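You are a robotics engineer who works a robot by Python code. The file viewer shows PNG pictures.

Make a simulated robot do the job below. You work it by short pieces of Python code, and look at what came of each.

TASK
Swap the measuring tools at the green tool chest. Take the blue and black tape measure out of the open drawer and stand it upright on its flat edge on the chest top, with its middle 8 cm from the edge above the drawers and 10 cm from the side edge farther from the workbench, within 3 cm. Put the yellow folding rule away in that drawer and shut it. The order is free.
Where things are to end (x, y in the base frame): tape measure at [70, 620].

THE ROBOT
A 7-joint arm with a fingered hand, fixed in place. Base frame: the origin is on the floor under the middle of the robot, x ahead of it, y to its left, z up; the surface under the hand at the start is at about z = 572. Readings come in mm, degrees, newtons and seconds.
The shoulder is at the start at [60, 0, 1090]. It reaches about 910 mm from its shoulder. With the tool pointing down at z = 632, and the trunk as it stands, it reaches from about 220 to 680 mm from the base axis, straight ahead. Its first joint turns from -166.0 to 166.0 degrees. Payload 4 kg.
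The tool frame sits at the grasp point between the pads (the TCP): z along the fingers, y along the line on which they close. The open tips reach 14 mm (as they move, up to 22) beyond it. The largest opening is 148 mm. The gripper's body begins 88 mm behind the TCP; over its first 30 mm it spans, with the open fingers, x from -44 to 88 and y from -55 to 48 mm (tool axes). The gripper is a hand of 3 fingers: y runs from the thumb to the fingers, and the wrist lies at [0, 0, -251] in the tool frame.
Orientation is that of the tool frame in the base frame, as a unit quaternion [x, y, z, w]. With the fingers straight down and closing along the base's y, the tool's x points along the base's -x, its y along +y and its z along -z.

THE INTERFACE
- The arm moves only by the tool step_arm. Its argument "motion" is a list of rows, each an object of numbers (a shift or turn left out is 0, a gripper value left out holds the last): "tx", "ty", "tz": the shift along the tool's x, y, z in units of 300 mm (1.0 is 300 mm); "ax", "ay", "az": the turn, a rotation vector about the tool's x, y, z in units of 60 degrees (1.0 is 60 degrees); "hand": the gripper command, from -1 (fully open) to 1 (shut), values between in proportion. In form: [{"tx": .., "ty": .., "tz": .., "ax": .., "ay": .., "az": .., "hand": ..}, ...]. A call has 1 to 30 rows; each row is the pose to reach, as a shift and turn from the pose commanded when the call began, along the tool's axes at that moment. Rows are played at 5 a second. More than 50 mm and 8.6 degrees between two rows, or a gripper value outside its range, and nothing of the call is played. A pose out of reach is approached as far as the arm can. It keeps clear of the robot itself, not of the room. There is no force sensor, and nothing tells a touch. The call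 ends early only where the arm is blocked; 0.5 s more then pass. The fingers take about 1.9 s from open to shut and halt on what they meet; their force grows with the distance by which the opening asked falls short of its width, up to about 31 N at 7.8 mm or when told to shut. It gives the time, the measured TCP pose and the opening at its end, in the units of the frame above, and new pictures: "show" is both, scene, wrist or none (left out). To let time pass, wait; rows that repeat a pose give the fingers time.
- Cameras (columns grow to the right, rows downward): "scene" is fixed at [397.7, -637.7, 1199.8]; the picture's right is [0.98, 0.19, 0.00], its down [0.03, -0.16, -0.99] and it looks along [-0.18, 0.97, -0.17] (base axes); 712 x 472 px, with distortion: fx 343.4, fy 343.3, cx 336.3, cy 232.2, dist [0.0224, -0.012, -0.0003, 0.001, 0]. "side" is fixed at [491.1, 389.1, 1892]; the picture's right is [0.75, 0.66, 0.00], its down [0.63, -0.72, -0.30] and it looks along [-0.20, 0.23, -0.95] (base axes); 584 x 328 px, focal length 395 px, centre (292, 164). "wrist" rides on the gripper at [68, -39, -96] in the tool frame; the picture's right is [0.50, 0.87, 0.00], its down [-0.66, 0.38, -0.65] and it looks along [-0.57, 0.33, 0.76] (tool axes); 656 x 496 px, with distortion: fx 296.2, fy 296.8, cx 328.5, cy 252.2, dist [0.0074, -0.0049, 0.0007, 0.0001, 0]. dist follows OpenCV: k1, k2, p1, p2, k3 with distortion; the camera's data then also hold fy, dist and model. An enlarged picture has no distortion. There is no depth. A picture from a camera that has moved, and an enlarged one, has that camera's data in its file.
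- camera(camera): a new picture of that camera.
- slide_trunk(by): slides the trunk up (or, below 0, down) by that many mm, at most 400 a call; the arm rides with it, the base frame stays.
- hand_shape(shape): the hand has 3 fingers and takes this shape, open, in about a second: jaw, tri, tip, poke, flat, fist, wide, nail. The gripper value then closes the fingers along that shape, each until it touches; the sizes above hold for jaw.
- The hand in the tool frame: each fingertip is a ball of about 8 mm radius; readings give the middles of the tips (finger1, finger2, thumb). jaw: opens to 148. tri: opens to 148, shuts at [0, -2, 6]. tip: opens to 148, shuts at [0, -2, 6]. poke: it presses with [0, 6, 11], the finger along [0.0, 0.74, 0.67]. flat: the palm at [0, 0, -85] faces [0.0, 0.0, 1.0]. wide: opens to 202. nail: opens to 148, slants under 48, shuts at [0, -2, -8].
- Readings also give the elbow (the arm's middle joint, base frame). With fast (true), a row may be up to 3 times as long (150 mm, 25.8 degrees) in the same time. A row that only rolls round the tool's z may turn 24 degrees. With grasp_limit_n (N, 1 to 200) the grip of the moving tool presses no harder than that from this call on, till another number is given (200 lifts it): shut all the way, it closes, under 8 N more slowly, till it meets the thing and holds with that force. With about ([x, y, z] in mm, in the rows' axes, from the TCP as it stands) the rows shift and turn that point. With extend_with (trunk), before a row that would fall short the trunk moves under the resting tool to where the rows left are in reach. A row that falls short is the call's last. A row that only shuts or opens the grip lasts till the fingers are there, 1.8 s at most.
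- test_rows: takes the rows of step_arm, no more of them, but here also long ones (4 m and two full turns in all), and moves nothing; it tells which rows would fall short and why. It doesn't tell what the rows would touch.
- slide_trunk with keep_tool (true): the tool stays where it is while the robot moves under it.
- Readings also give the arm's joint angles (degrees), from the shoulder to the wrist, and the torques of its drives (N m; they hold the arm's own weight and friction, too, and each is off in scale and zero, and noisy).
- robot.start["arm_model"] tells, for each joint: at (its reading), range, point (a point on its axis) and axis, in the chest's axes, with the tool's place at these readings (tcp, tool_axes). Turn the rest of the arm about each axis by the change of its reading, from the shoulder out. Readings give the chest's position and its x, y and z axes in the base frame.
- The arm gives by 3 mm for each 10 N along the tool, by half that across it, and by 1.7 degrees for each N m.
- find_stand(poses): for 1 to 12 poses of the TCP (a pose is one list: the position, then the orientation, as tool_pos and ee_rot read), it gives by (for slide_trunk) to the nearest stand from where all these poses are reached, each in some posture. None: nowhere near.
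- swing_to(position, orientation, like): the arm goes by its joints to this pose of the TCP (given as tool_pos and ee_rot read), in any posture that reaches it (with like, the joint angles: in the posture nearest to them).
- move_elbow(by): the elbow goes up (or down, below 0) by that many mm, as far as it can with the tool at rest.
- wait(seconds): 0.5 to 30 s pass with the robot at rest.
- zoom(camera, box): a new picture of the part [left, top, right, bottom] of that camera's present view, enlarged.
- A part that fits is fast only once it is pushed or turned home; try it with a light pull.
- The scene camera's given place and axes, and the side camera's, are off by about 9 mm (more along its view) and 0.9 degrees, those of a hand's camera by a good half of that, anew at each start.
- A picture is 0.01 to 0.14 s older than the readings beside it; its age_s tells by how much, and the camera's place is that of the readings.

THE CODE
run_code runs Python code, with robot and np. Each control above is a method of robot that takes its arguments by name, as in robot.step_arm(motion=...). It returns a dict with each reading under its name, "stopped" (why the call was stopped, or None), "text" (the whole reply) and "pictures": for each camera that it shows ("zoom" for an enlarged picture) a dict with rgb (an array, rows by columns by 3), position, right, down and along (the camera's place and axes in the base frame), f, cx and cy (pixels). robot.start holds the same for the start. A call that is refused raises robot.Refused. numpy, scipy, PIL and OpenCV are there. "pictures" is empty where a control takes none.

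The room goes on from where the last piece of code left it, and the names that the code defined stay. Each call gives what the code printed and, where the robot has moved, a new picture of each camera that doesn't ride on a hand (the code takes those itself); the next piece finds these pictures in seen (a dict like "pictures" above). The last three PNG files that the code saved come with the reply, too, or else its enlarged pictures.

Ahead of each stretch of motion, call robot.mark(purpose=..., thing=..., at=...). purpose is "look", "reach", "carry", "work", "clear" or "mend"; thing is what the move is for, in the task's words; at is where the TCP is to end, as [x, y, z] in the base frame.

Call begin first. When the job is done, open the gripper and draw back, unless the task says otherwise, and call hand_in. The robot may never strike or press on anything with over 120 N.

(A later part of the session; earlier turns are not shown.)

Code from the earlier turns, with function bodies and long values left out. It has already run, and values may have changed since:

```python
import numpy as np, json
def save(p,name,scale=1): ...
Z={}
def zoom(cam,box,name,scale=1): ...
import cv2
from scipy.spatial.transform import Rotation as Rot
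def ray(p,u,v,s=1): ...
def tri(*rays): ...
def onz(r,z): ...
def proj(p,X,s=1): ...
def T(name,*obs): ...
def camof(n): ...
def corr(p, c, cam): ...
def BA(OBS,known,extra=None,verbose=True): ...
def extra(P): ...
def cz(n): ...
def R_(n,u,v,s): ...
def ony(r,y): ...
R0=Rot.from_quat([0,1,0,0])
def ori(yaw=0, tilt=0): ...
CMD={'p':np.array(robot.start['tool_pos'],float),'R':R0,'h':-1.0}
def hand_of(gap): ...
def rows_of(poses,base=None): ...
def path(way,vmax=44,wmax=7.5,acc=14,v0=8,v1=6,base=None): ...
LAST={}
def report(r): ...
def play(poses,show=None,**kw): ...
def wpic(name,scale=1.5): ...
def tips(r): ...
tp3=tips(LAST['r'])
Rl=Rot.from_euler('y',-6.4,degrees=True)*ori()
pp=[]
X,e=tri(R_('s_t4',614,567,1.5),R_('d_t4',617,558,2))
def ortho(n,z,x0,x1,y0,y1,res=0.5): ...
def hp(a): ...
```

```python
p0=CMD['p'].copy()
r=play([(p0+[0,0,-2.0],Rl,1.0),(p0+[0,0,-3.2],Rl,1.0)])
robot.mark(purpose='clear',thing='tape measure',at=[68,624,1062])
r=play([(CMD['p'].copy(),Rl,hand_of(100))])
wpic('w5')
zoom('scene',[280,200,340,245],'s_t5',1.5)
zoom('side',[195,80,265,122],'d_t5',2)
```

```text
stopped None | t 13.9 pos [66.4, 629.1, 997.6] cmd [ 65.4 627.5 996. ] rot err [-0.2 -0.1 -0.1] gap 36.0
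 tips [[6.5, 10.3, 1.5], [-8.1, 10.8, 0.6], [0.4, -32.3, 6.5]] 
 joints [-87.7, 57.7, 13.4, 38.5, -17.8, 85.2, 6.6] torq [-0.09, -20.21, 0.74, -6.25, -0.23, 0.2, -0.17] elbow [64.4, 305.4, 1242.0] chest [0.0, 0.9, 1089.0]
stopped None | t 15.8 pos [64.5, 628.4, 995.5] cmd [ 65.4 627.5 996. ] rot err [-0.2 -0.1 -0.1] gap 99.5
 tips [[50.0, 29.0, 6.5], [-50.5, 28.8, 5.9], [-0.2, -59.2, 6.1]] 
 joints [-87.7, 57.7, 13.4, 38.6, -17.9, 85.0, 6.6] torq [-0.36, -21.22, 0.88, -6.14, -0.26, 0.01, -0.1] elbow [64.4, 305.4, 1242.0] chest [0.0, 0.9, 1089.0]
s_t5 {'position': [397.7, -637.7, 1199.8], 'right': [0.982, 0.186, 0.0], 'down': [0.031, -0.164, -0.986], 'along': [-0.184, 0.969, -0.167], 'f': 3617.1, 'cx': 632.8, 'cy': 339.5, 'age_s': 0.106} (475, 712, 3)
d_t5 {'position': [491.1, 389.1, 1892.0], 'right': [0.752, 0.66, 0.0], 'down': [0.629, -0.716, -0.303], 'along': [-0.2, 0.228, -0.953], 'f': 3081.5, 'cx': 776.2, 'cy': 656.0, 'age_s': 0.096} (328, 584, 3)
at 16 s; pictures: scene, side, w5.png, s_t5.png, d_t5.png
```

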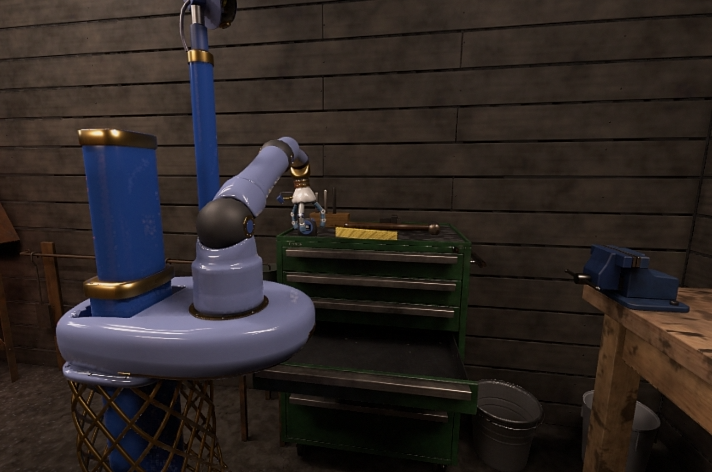

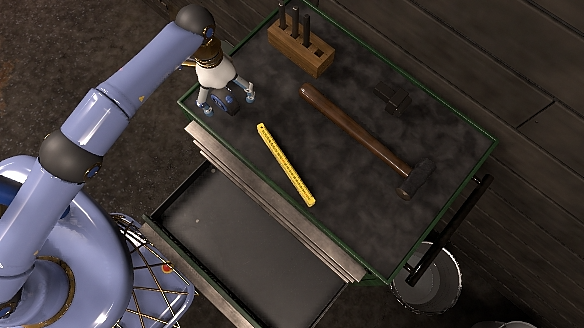

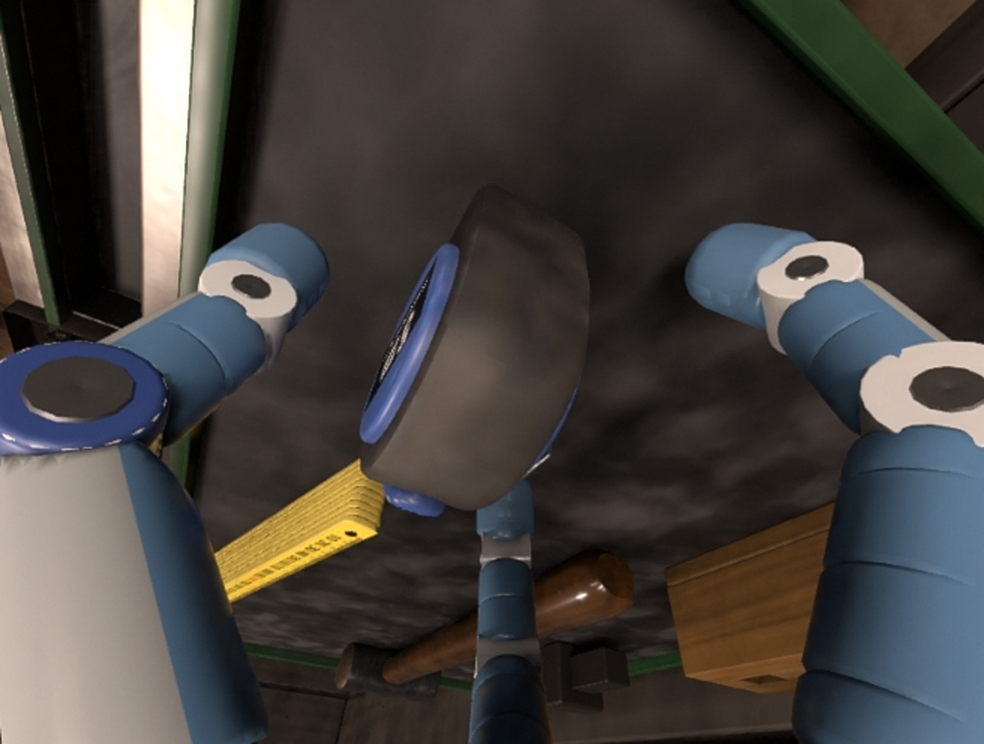

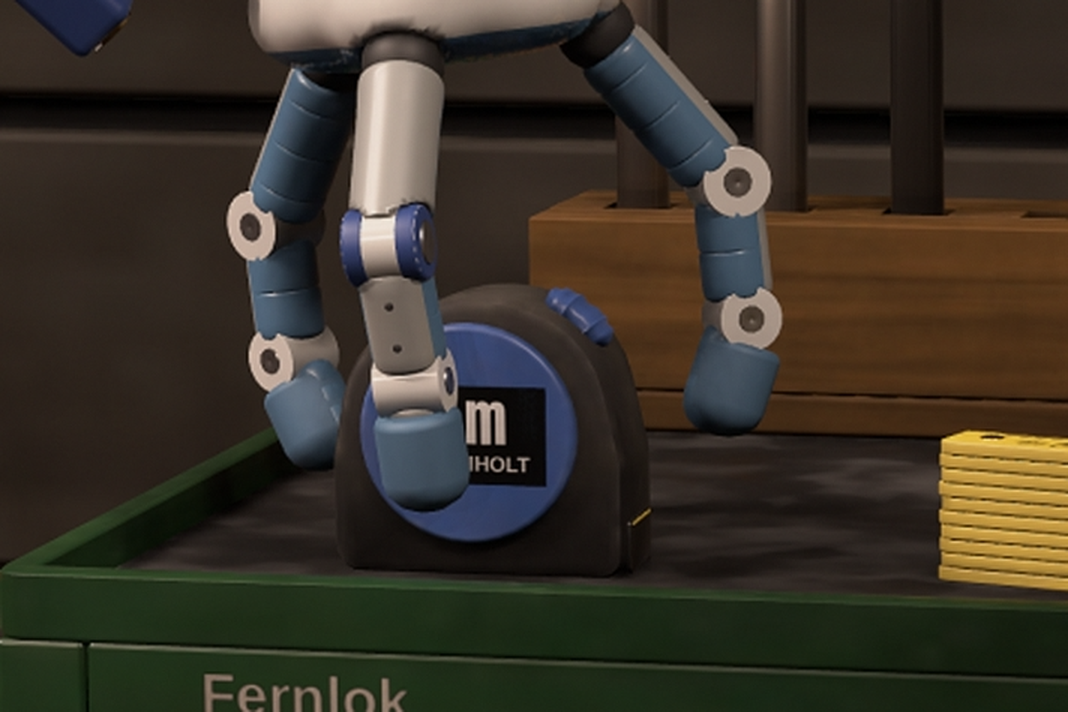

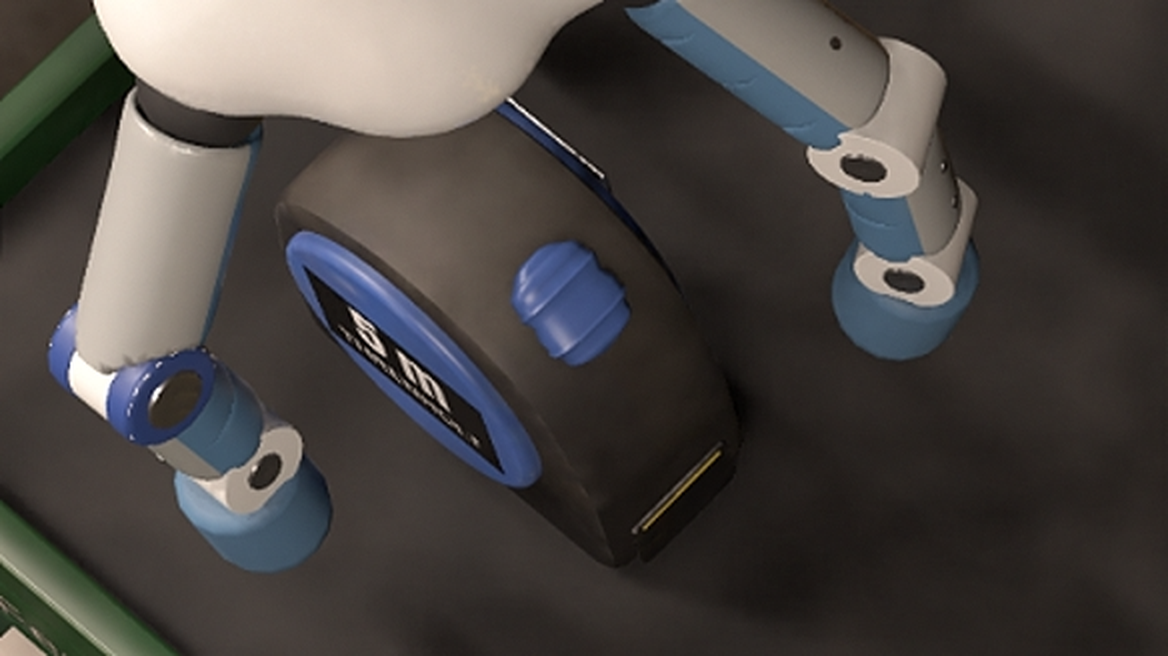

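```python
def tipsof(p,R,h):
    r=8+74*(1-h)/2
    return [p+R.apply(t) for t in ([.866*r,.5*r,6],[-.866*r,.5*r,6],[0,-r,6])]
def boxd(X,c,half,yaw=0):
    q=np.abs(Rot.from_euler('z',-yaw,degrees=True).apply(X-np.array(c)))-half
    return np.linalg.norm(np.maximum(q,0))+min(q.max(),0)
def clear(pp,boxes):
    prev=(CMD['p'],CMD['R'],CMD['h']);m={k:1e9 for k in boxes}
    for q in pp:
        A=tipsof(*prev);B=tipsof(*q)
        for a,b in zip(A,B):
            for f in np.linspace(0,1,6):
                for k,bx in boxes.items(): m[k]=min(m[k],boxd(a+(b-a)*f,*bx)-10)
        prev=q
    return {k:round(float(v),1) for k,v in m.items()}
BX={'tape':([69,620,996.5],[37,21,35]),'rule':([292,594.8,979],[115,8,18],-15.5),'rim':([310,545,960],[340,6,12])}
Rg=ori(-15.5,8)
G=np.array([292,594.8,980])-Rg.apply([0,-5.3,6]);print(G)
pre=G+Rg.apply([0,1.5,-46])
Ry=lambda a:Rot.from_euler('y',a,degrees=True)
way=[([66.5,628.5,1028],Ry(-5)*ori(0,3),None),([82,625,1062],Ry(-2)*ori(-2,8),None),([170,613,1068],ori(-9,9),hand_of(90)),([262,599,1052],ori(-15,8.5),hand_of(58)),(pre,Rg,hand_of(56))]
pp=path(way,vmax=36,acc=8,v0=7,v1=6)
print(len(pp),clear(pp,BX))
t=robot.test_rows(motion=rows_of(pp));print(t['text'])
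if t['text'].startswith('every') and min(clear(pp,BX).values())>4:
    robot.mark(purpose='reach',thing='yellow folding rule',at=[float(round(v)) for v in G])
    r=play(pp)
    wpic('w6')
    zoom('scene',[290,180,420,265],'s_t6',1.5)
    zoom('side',[190,75,380,215],'d_t6',2)
```

```text
[293.2 599.1 986.7]
12 {'tape': 8.4, 'rule': 23.6, 'rim': 15.8}
every row is in reach
fingertips at the last pose, as now bent (base frame): [[251.0, 636.0, 1030.0], [348.0, 609.0, 1030.0], [276.0, 539.0, 1018.0]]
stopped None | t 18.7 pos [292.7, 597.1, 1031.4] cmd [ 291.9  594.3 1032.4] rot err [ 0.  -0.1  0.2] gap 55.3
 tips [[29.7, 18.3, 5.3], [-29.8, 16.7, 5.4], [-0.2, -34.5, 6.0]] 
 joints [-63.0, 50.3, 13.3, 46.7, -10.1, 75.9, -1.6] torq [-0.56, -20.6, 0.82, -6.19, -0.2, -0.23, -0.15] elbow [180.2, 258.3, 1279.0] chest [0.1, 0.8, 1089.0]
s_t6 {'position': [397.7, -637.7, 1199.8], 'right': [0.982, 0.186, 0.0], 'down': [0.031, -0.164, -0.986], 'along': [-0.184, 0.969, -0.167], 'f': 1882.6, 'cx': 253.9, 'cy': 290.2, 'age_s': 0.08} (475, 712, 3)
d_t6 {'position': [491.1, 389.1, 1892.0], 'right': [0.752, 0.66, 0.0], 'down': [0.629, -0.716, -0.303], 'along': [-0.2, 0.228, -0.953], 'f': 924.5, 'cx': 308.4, 'cy': 208.5, 'age_s': 0.102} (328, 584, 3)
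at 19 s; pictures: scene, side, w6.png, s_t6.png, d_t6.png
```

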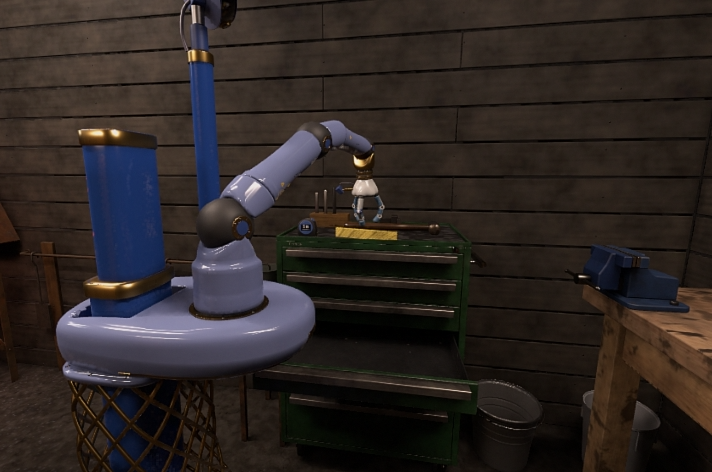

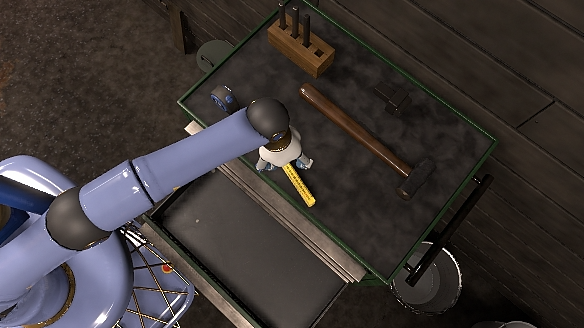

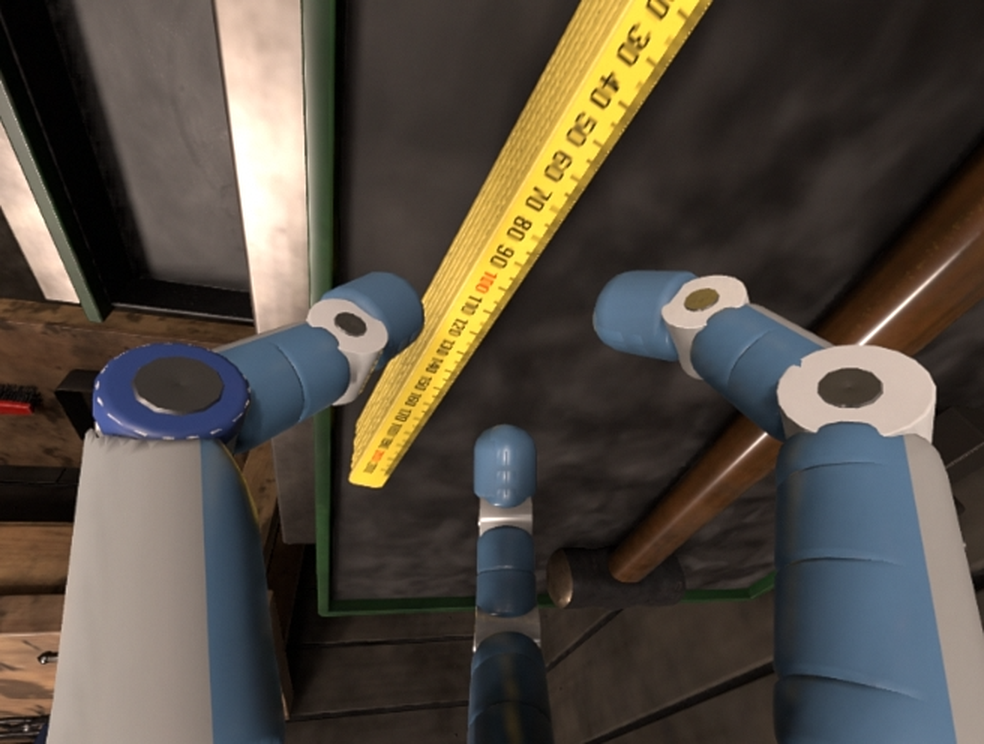

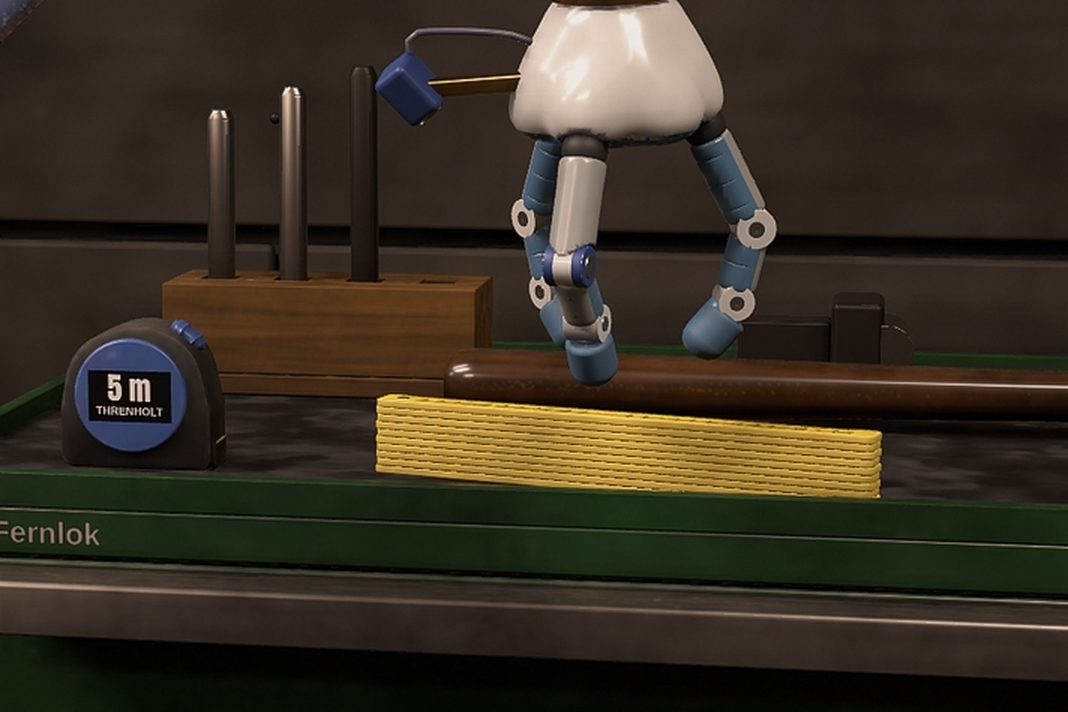

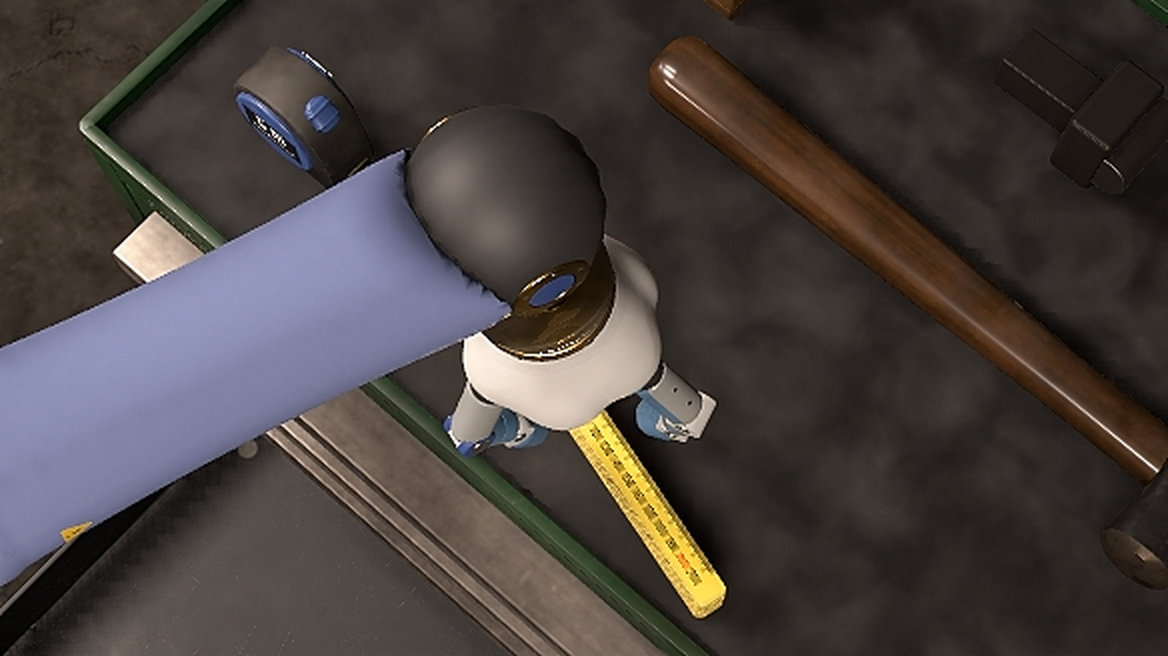

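```python
r=LAST['r'];tp6=tips(r)
for n,X in tp6.items(): print(n,X,'scene',proj(cz('s_t6'),X,1.5),'wrist',proj(cz('w6'),X,1.5),proj(Z['w6'],X,1.5))
def toolof(n):
    p=Z[n];Rc=np.array([p['right'],p['down'],p['along']]).T
    p0=Z['w0'];Rc0=np.array([p0['right'],p0['down'],p0['along']]).T
    Rt=Rot.from_matrix(Rc@Rc0.T)*R0
    return np.array(p['position'])-Rt.apply([68,-39,-96]),Rt
tw,Rw=toolof('w6');print('tcp by camera',tw,'cmd',CMD['p'])
Rr=Rot.from_euler('z',-15.5,degrees=True)
for nm,uv in [('100',(486,283)),('200',(377,457)),('50',(586,131)),('back edge',(711,0)),('back edge',(547,246)),('back end',(384,486)),('front end',(349,481)),('front top',(630,0))]:
    for lab,cam in (('corr',cz('w6')),('raw',Z['w6'])):
        X=onz(ray(cam,*uv,1.5),996.5);print(nm,lab,X,Rr.inv().apply(X-[292,594.8,0])[:2],end=' ; ')
    print()
print(tri(R_('w6',486,283,1.5),R_('d_rule',513,333,2),R_('w_rule',624,360,1.5)))
print(tri(R_('w6',377,457,1.5),R_('d_rule',666,557,2),R_('w_rule',266,571,1.5)))
print('rim inner',onz(R_('w6',335,100,1.5),971.8),onz(R_('w6',331,500,1.5),971.8))
zoom('wrist',[200,120,460,330],'w6z',1.5)
```

```text
f1 [ 269.2  623.3 1028.7] scene [576.9 329.2] wrist [625.9 306.8] [609.8 305.5]
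f2 [ 326.1  605.7 1028.4] scene [700.9 338.2] wrist [501.1 440.1] [492.  435.2]
th [ 283.9  565.  1020.7] scene [596.4 366. ] wrist [387.5 303.5] [379.6 302.5]
tcp by camera [ 292.4  596.8 1031.1] cmd [ 291.9  594.3 1032.4]
100 corr [288.  594.7 996.5] [-3.9 -1.2] ; 100 raw [287.6 597.7 996.5] [-5.   1.6] ; 
200 corr [383.  568.3 996.5] [94.8 -1.2] ; 200 raw [386.  570.4 996.5] [97.1  1.6] ; 
50 corr [240.1 609.1 996.5] [-53.8  -0.1] ; 50 raw [238.2 612.6 996.5] [-56.6   2.7] ; 
back edge corr [209.7 626.2 996.5] [-87.7   8.3] ; back edge raw [206.9 630.2 996.5] [-91.5  11.4] ; 
back edge corr [272.1 609.8 996.5] [-23.2   9.2] ; back edge raw [271.3 613.3 996.5] [-24.9  12.3] ; 
back end corr [405.9 573.3 996.5] [115.5   9.7] ; back end raw [409.8 575.5 996.5] [118.7  12.9] ; 
front end corr [402.7 557.1 996.5] [116.7  -6.7] ; front end raw [406.4 558.8 996.5] [119.9  -4.1] ; 
front top corr [214.2 608.4 996.5] [-78.6  -7.7] ; front top raw [211.5 611.8 996.5] [-82.2  -5.1] ; 
(array([286.3, 593.9, 999. ]), [0.12133660899456494, 0.054788163642043655, 0.12838872810990945])
(array([381.2, 568.3, 997.8]), [0.10105888975027386, 0.2591794192017409, 0.3221194005474979])
rim inner [253.5 545.7 971.8] [461.4 546.5 971.8]
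w6z {'position': [213.0, 565.3, 1120.8], 'right': [-0.249, 0.961, 0.119], 'down': [0.707, 0.096, 0.7], 'along': [0.662, 0.259, -0.704], 'f': 709.3, 'cx': 324.3, 'cy': 315.8, 'age_s': 0.09} (502, 656, 3)
at 19 s; pictures: w6z.png
```

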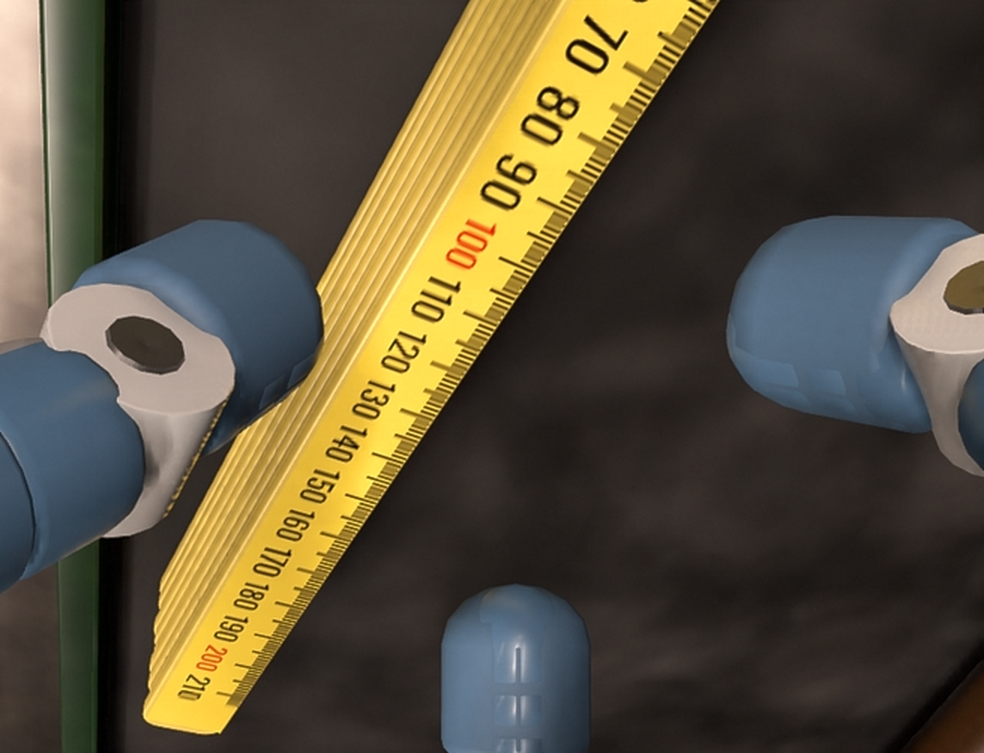

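```python
Gc=np.array([292.9,597.6,988.3])
pp=path([(Gc+Rg.apply([0,1.5,-18]),Rg,None),(Gc,Rg,None)],vmax=18,acc=6,v0=8,v1=5)
pp+=[(Gc,Rg,1.0)]
print(len(pp),clear(pp[:-1],BX))
r=play(pp,grasp_limit_n=11)
wpic('w7')
zoom('scene',[315,185,420,255],'s_t7',1.5)
```

```text
6 {'tape': 150.8, 'rule': 2.9, 'rim': 4.1}
stopped None | t 21.7 pos [293.6, 599.4, 988.4] cmd [292.9 597.6 988.3] rot err [-0.1 -0.2  0.2] gap 20.9
 tips [[16.2, 9.1, 6.2], [-15.7, 9.9, 6.9], [0.8, -20.7, 6.9]] 
 joints [-62.6, 51.5, 13.1, 52.1, -10.4, 69.4, -1.2] torq [0.14, -19.78, 1.04, -6.36, -0.08, 0.08, -0.15] elbow [186.6, 257.4, 1272.4] chest [0.1, 0.9, 1089.0]
s_t7 {'position': [397.7, -637.7, 1199.8], 'right': [0.982, 0.186, 0.0], 'down': [0.031, -0.164, -0.986], 'along': [-0.184, 0.969, -0.167], 'f': 2330.0, 'cx': 144.6, 'cy': 320.0, 'age_s': 0.094} (475, 712, 3)
at 22 s; pictures: scene, side, w7.png, s_t7.png
```

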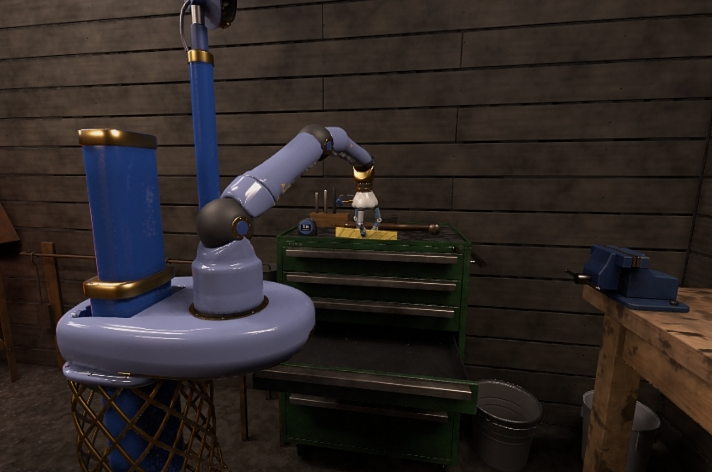

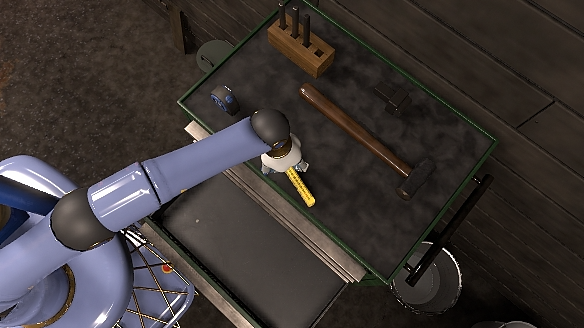

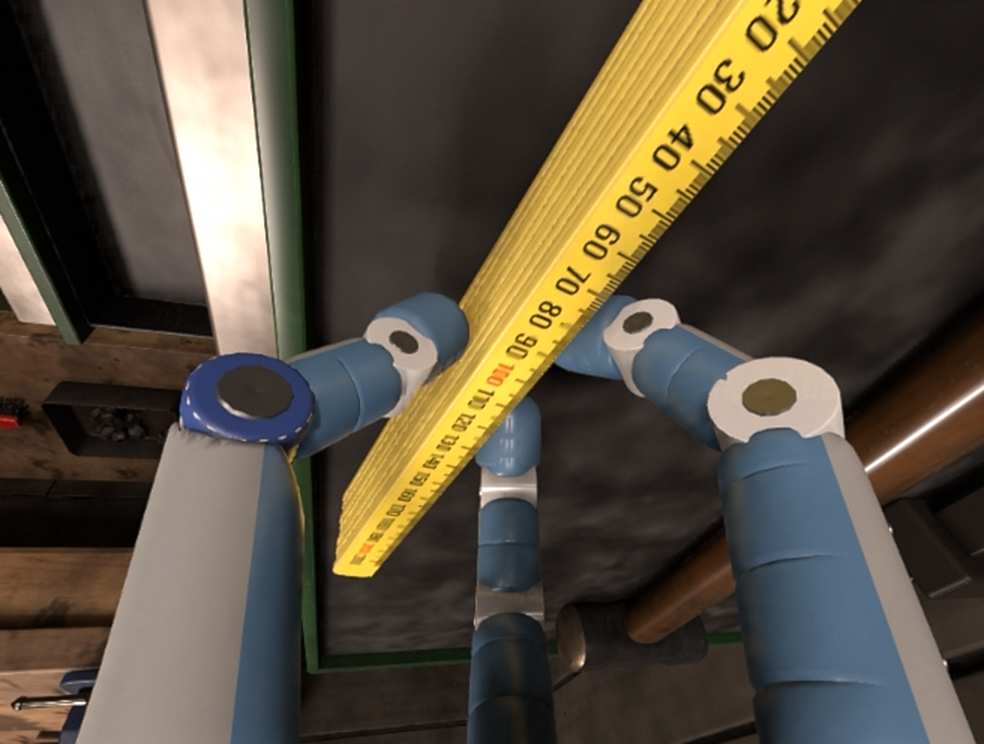

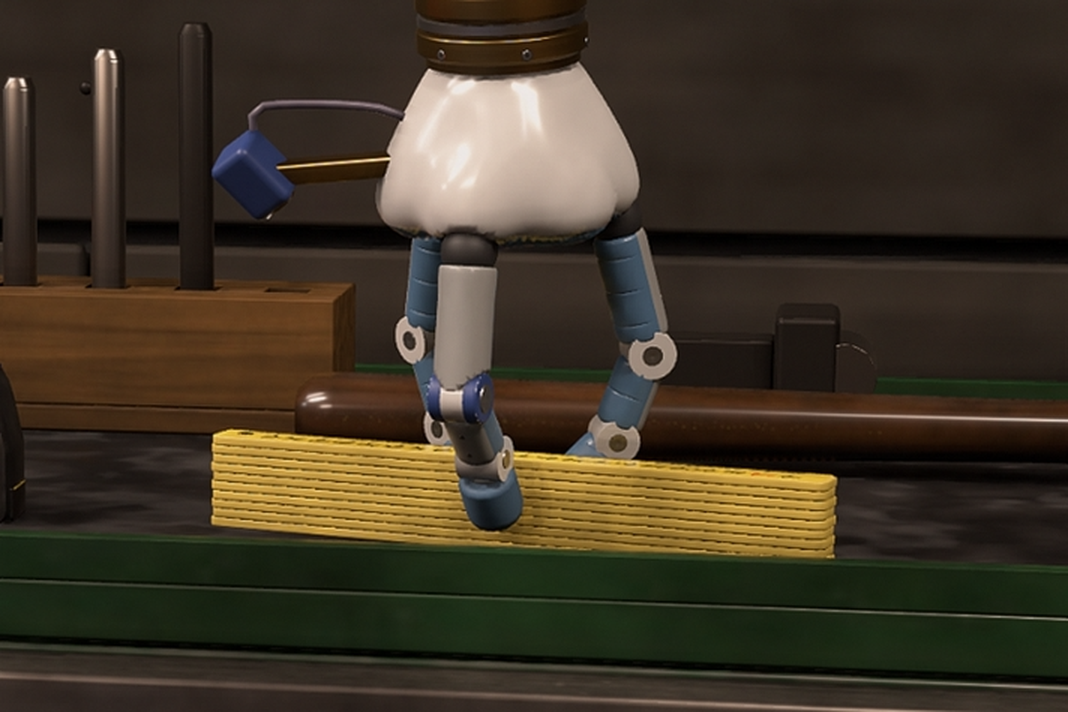

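```python
Rp=ori(0,8)
pp=path([([293,592,1022],Rg,None),([298,520,1042],ori(-10,8),None),([308,430,990],ori(-3,8),None),([316,398,850],Rp,None),([320,390,690],Rp,None),([320,390,622],Rp,None)],vmax=42,acc=9,v0=7,v1=7)
print(len(pp)); print(np.array([p[0] for p in pp]))
t=robot.test_rows(motion=rows_of(pp));print(t['text'])
if t['text'].startswith('every'):
    robot.mark(purpose='carry',thing='yellow folding rule',at=[320,390,599])
    r=play(pp)
    wpic('w8')
    zoom('scene',[305,305,425,385],'s_t8',1.5)
    zoom('side',[190,190,330,290],'d_t8',2)
```

```text
19
[[ 292.9  597.4  994.9]
 [ 292.9  595.6 1009.9]
 [ 293.4  583.6 1028.8]
 [ 295.5  553.  1038.3]
 [ 298.5  513.7 1041.6]
 [ 302.2  476.4 1029.2]
 [ 305.9  444.  1006.8]
 [ 309.5  422.6  974.1]
 [ 312.1  411.2  936.2]
 [ 314.1  403.7  897.3]
 [ 315.7  398.7  857.9]
 [ 317.1  395.5  818.4]
 [ 318.4  392.8  778.8]
 [ 319.5  390.9  739.2]
 [ 320.   390.   699.5]
 [ 320.   390.   667.4]
 [ 320.   390.   643.7]
 [ 320.   390.   628.6]
 [ 320.   390.   622. ]]
every row is in reach
fingertips at the last pose, as now bent (base frame): [[304.0, 401.0, 617.0], [335.0, 401.0, 616.0], [320.0, 370.0, 611.0]]
stopped None | t 25.9 pos [319.1, 389.8, 623.1] cmd [320. 390. 622.] rot err [-0.1 -0.   0.2] gap 15.0
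 tips [[6.1, 4.6, 3.4], [-5.5, 4.4, 5.5], [-0.2, -22.3, 7.0]] 
 joints [-47.6, 69.4, 7.5, 97.1, -13.0, 7.7, -27.2] torq [-0.7, -19.48, 1.06, -1.78, -0.08, -0.25, -0.13] elbow [280.6, 244.9, 1174.4] chest [-0.2, -0.4, 1089.3]
s_t8 {'position': [397.7, -637.7, 1199.8], 'right': [0.982, 0.186, 0.0], 'down': [0.031, -0.164, -0.986], 'along': [-0.184, 0.969, -0.167], 'f': 2041.8, 'cx': 186.1, 'cy': -431.6, 'age_s': 0.097} (475, 712, 3)
d_t8 {'position': [491.1, 389.1, 1892.0], 'right': [0.752, 0.66, 0.0], 'down': [0.629, -0.716, -0.303], 'along': [-0.2, 0.228, -0.953], 'f': 1294.2, 'cx': 397.0, 'cy': -85.3, 'age_s': 0.086} (328, 584, 3)
at 26 s; pictures: scene, side, w8.png, s_t8.png, d_t8.png
```

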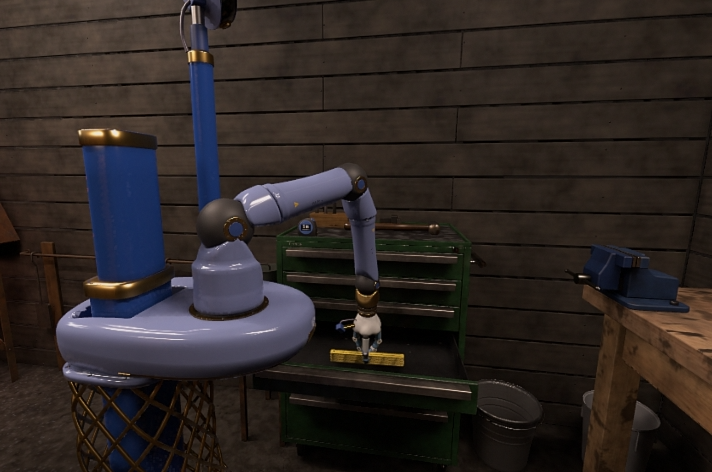

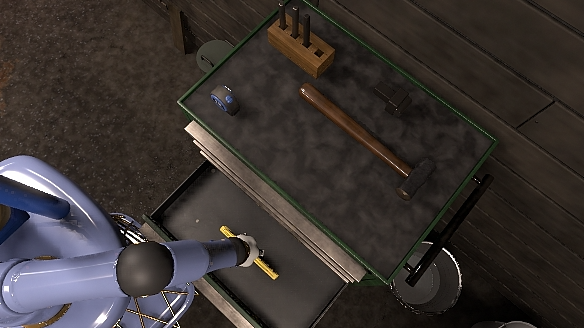

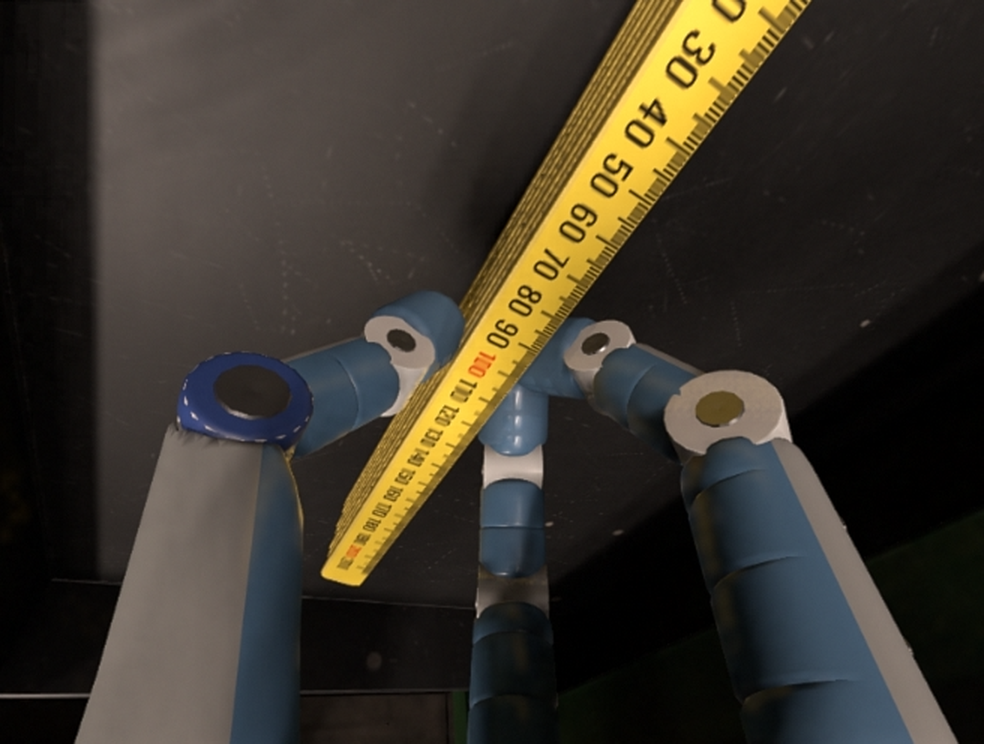

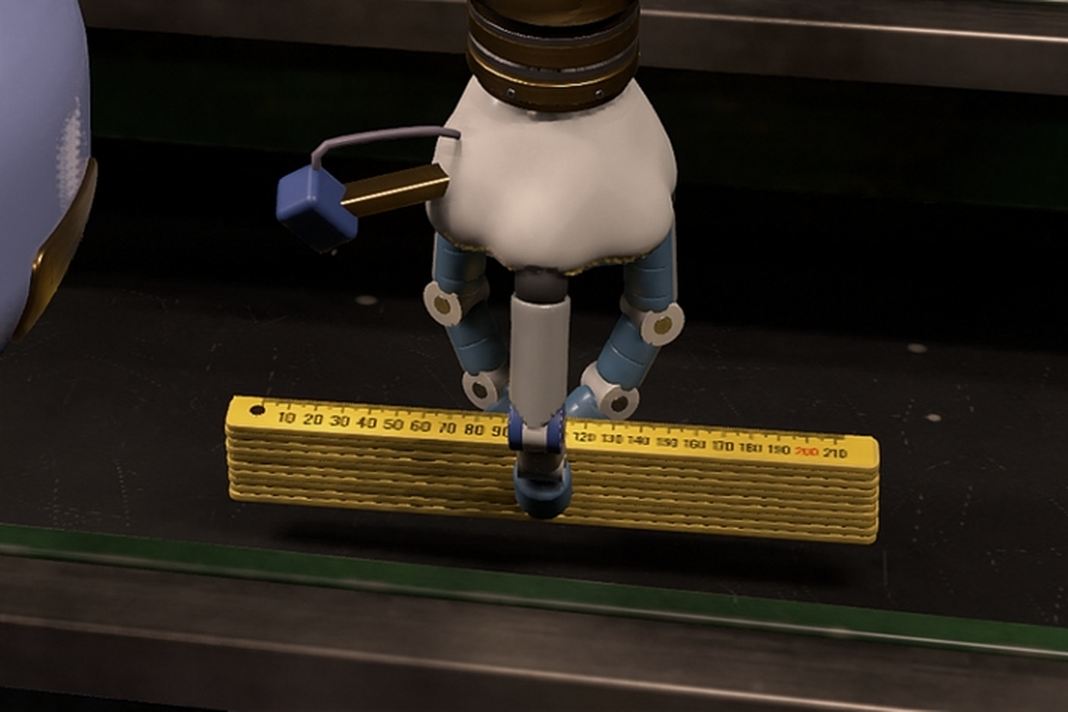

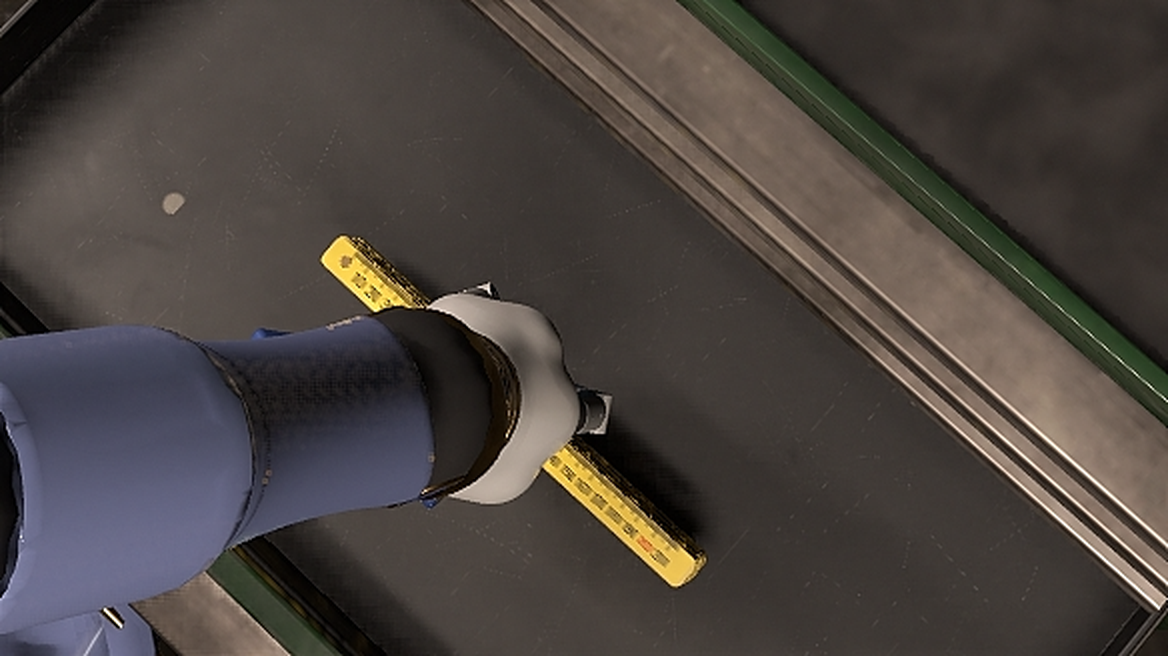

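```python
zoom('wrist',[190,300,300,400],'w8z',1.5)
zoom('scene',[375,340,415,372],'s_t8b',1.5)
zoom('side',[255,258,295,285],'d_t8b',2)
print('top front R',tri(R_('s_t8',875,467,1.5),R_('d_t8',677,588,2),R_('w8',321,576,1.5)))
print('top back R',tri(R_('s_t8',877,438,1.5),R_('d_t8',698,565,2),R_('w8',359,587,1.5)))
print('bottom front R',tri(R_('s_t8',874,544,1.5),R_('w8',347,500,1.5)))
print('top front L',tri(R_('s_t8',225,422,1.5),R_('d_t8',319,259,2)))
print('top back L',tri(R_('s_t8',233,396,1.5),R_('d_t8',341,235,2)))
print('rivet',tri(R_('s_t8',258,410,1.5),R_('d_t8',346,261,2)))
print('200',tri(R_('s_t8',806,452,1.5),R_('d_t8',646,545,2),R_('w8',353,553,1.5)))
print('spot',tri(R_('s_t8',933,418,1.5),R_('w8',578,535,1.5),R_('w_drawer',576,461,1.5)))
```

```text
w8z {'position': [252.7, 338.7, 712.8], 'right': [-0.498, 0.859, 0.123], 'down': [0.658, 0.281, 0.699], 'along': [0.565, 0.429, -0.705], 'f': 1492.7, 'cx': 748.0, 'cy': -239.8, 'age_s': 0.074} (502, 656, 3)
s_t8b {'position': [397.7, -637.7, 1199.8], 'right': [0.982, 0.186, 0.0], 'down': [0.031, -0.164, -0.986], 'along': [-0.184, 0.969, -0.167], 'f': 5123.4, 'cx': -516.0, 'cy': -1604.2, 'age_s': 0.097} (475, 712, 3)
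d_t8b {'position': [491.1, 389.1, 1892.0], 'right': [0.752, 0.66, 0.0], 'down': [0.629, -0.716, -0.303], 'along': [-0.2, 0.228, -0.953], 'f': 4793.5, 'cx': 498.5, 'cy': -1141.9, 'age_s': 0.086} (328, 584, 3)
top front R (array([436.3, 375.8, 631.4]), [0.9593532940655334, 0.48963152109989516, 0.8971824597271323])
top back R (array([436.8, 390.5, 634.3]), [0.866342274147746, 0.2958081810343591, 0.9475012344739753])
bottom front R (array([437.1, 382.2, 597.5]), [0.2505664449121753, 0.2505664449121928])
top front L (array([203.4, 374.7, 625.2]), [0.577784025987666, 0.5777840259876171])
top back L (array([203.6, 390.1, 627.2]), [0.4615840482892555, 0.4615840482891537])
rivet (array([214.2, 382.7, 626.7]), [0.5584082609981053, 0.5584082609981043])
200 (array([412.5, 380.6, 632.3]), [1.1702165110645266, 0.43023784568621665, 1.0936577281179867])
spot (array([460.6, 526.4, 577.1]), [7.086868814219283, 11.91790285933006, 5.9396719649045435])
at 26 s; pictures: w8z.png, s_t8b.png, d_t8b.png
```

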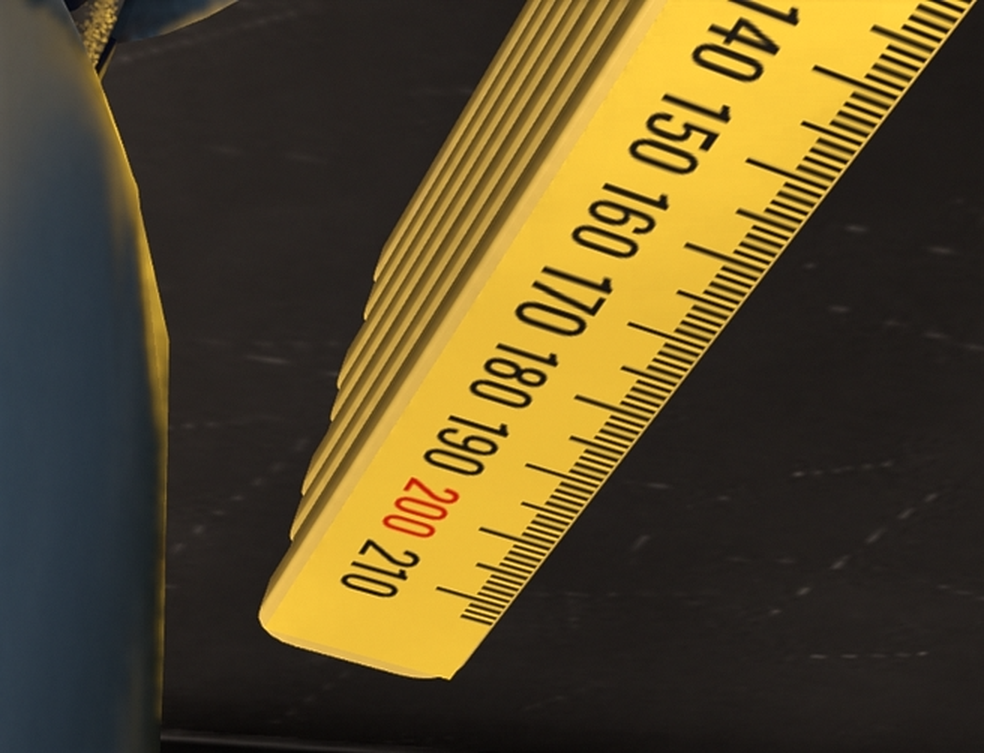

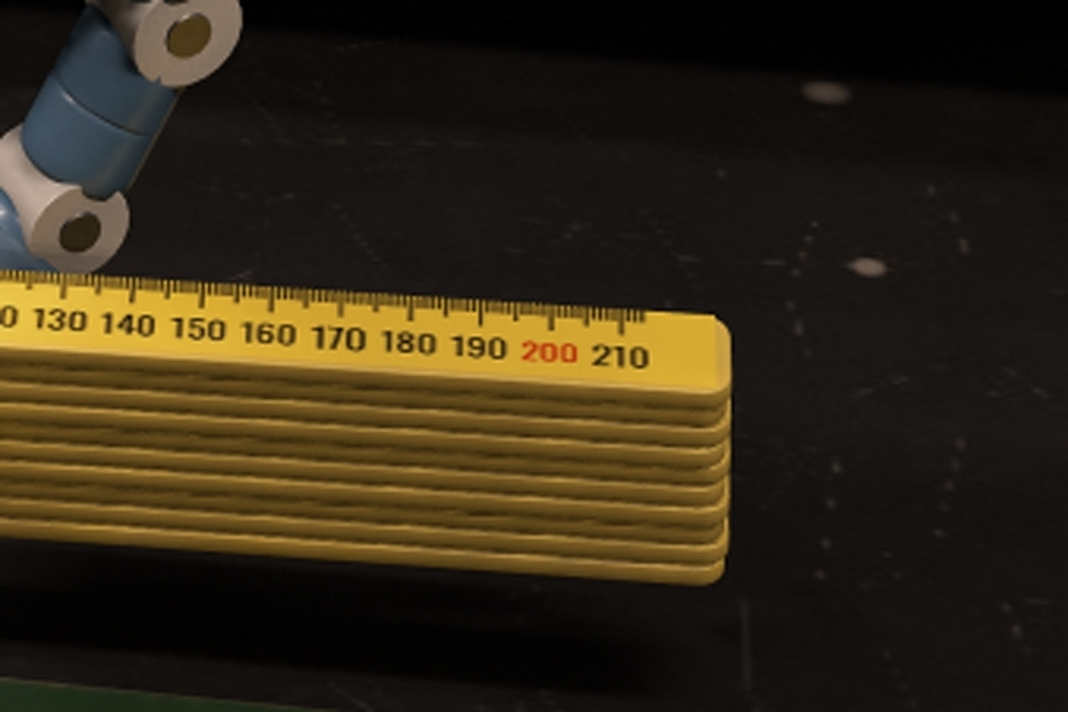

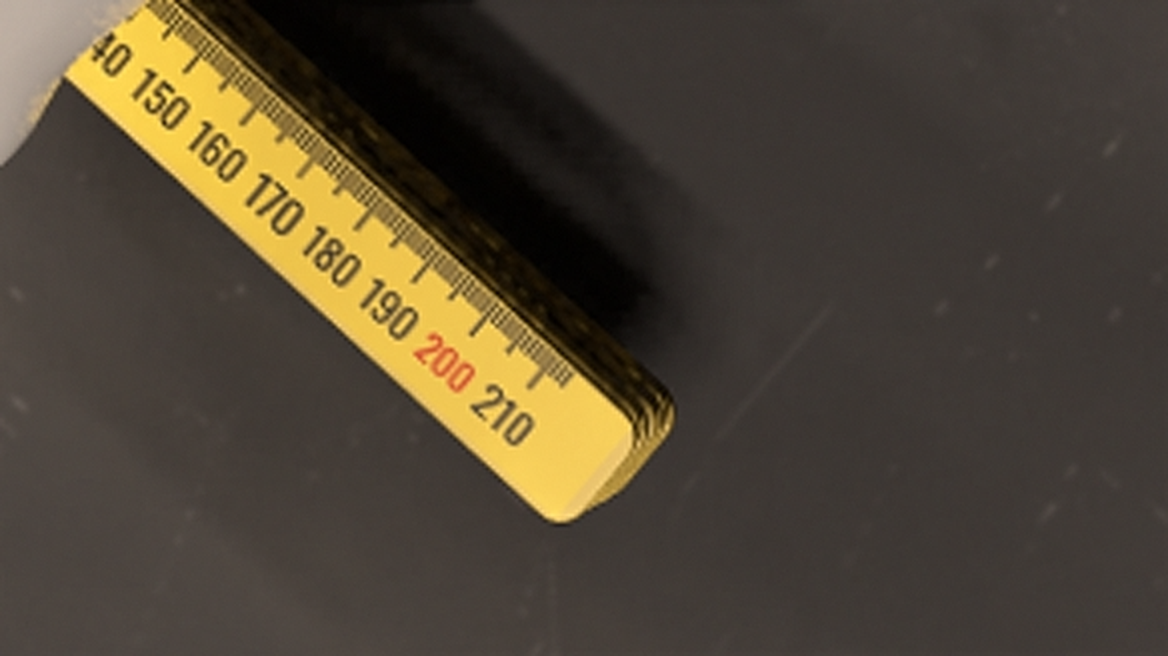

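```python
Rf=Ry(1.6)*ori(0,-1.5)
pp=[]
for f,z in [(0.25,618),(0.6,611),(0.9,605),(1,601),(1,598.5),(1,597.3)]:
    pp.append((np.array([320+0.3*f,390+1.5*f,z]),Ry(1.6*f)*ori(0,8-9.5*f),1.0))
r=play(pp)
wpic('w9')
zoom('scene',[305,305,425,385],'s_t9',1.5)
zoom('side',[210,215,300,285],'d_t9',2)
```

```text
stopped None | t 27.4 pos [319.0, 391.6, 599.0] cmd [320.3 391.5 597.3] rot err [-0.2 -0.2 -0.2] gap 15.2
 tips [[6.1, 4.6, 3.4], [-5.5, 4.4, 5.5], [-0.2, -22.3, 7.0]] 
 joints [-52.3, 75.4, 5.1, 84.9, -12.2, 22.2, -25.0] torq [-0.77, -18.13, 0.7, -2.76, 0.0, -0.09, -0.14] elbow [260.7, 266.8, 1140.2] chest [-0.4, -0.7, 1089.4]
s_t9 {'position': [397.7, -637.7, 1199.8], 'right': [0.982, 0.186, 0.0], 'down': [0.031, -0.164, -0.986], 'along': [-0.184, 0.969, -0.167], 'f': 2041.8, 'cx': 186.1, 'cy': -431.6, 'age_s': 0.087} (475, 712, 3)
d_t9 {'position': [491.1, 389.1, 1892.0], 'right': [0.752, 0.66, 0.0], 'down': [0.629, -0.716, -0.303], 'along': [-0.2, 0.228, -0.953], 'f': 1848.9, 'cx': 465.4, 'cy': -239.0, 'age_s': 0.076} (328, 584, 3)
at 27 s; pictures: scene, side, w9.png, s_t9.png, d_t9.png
```

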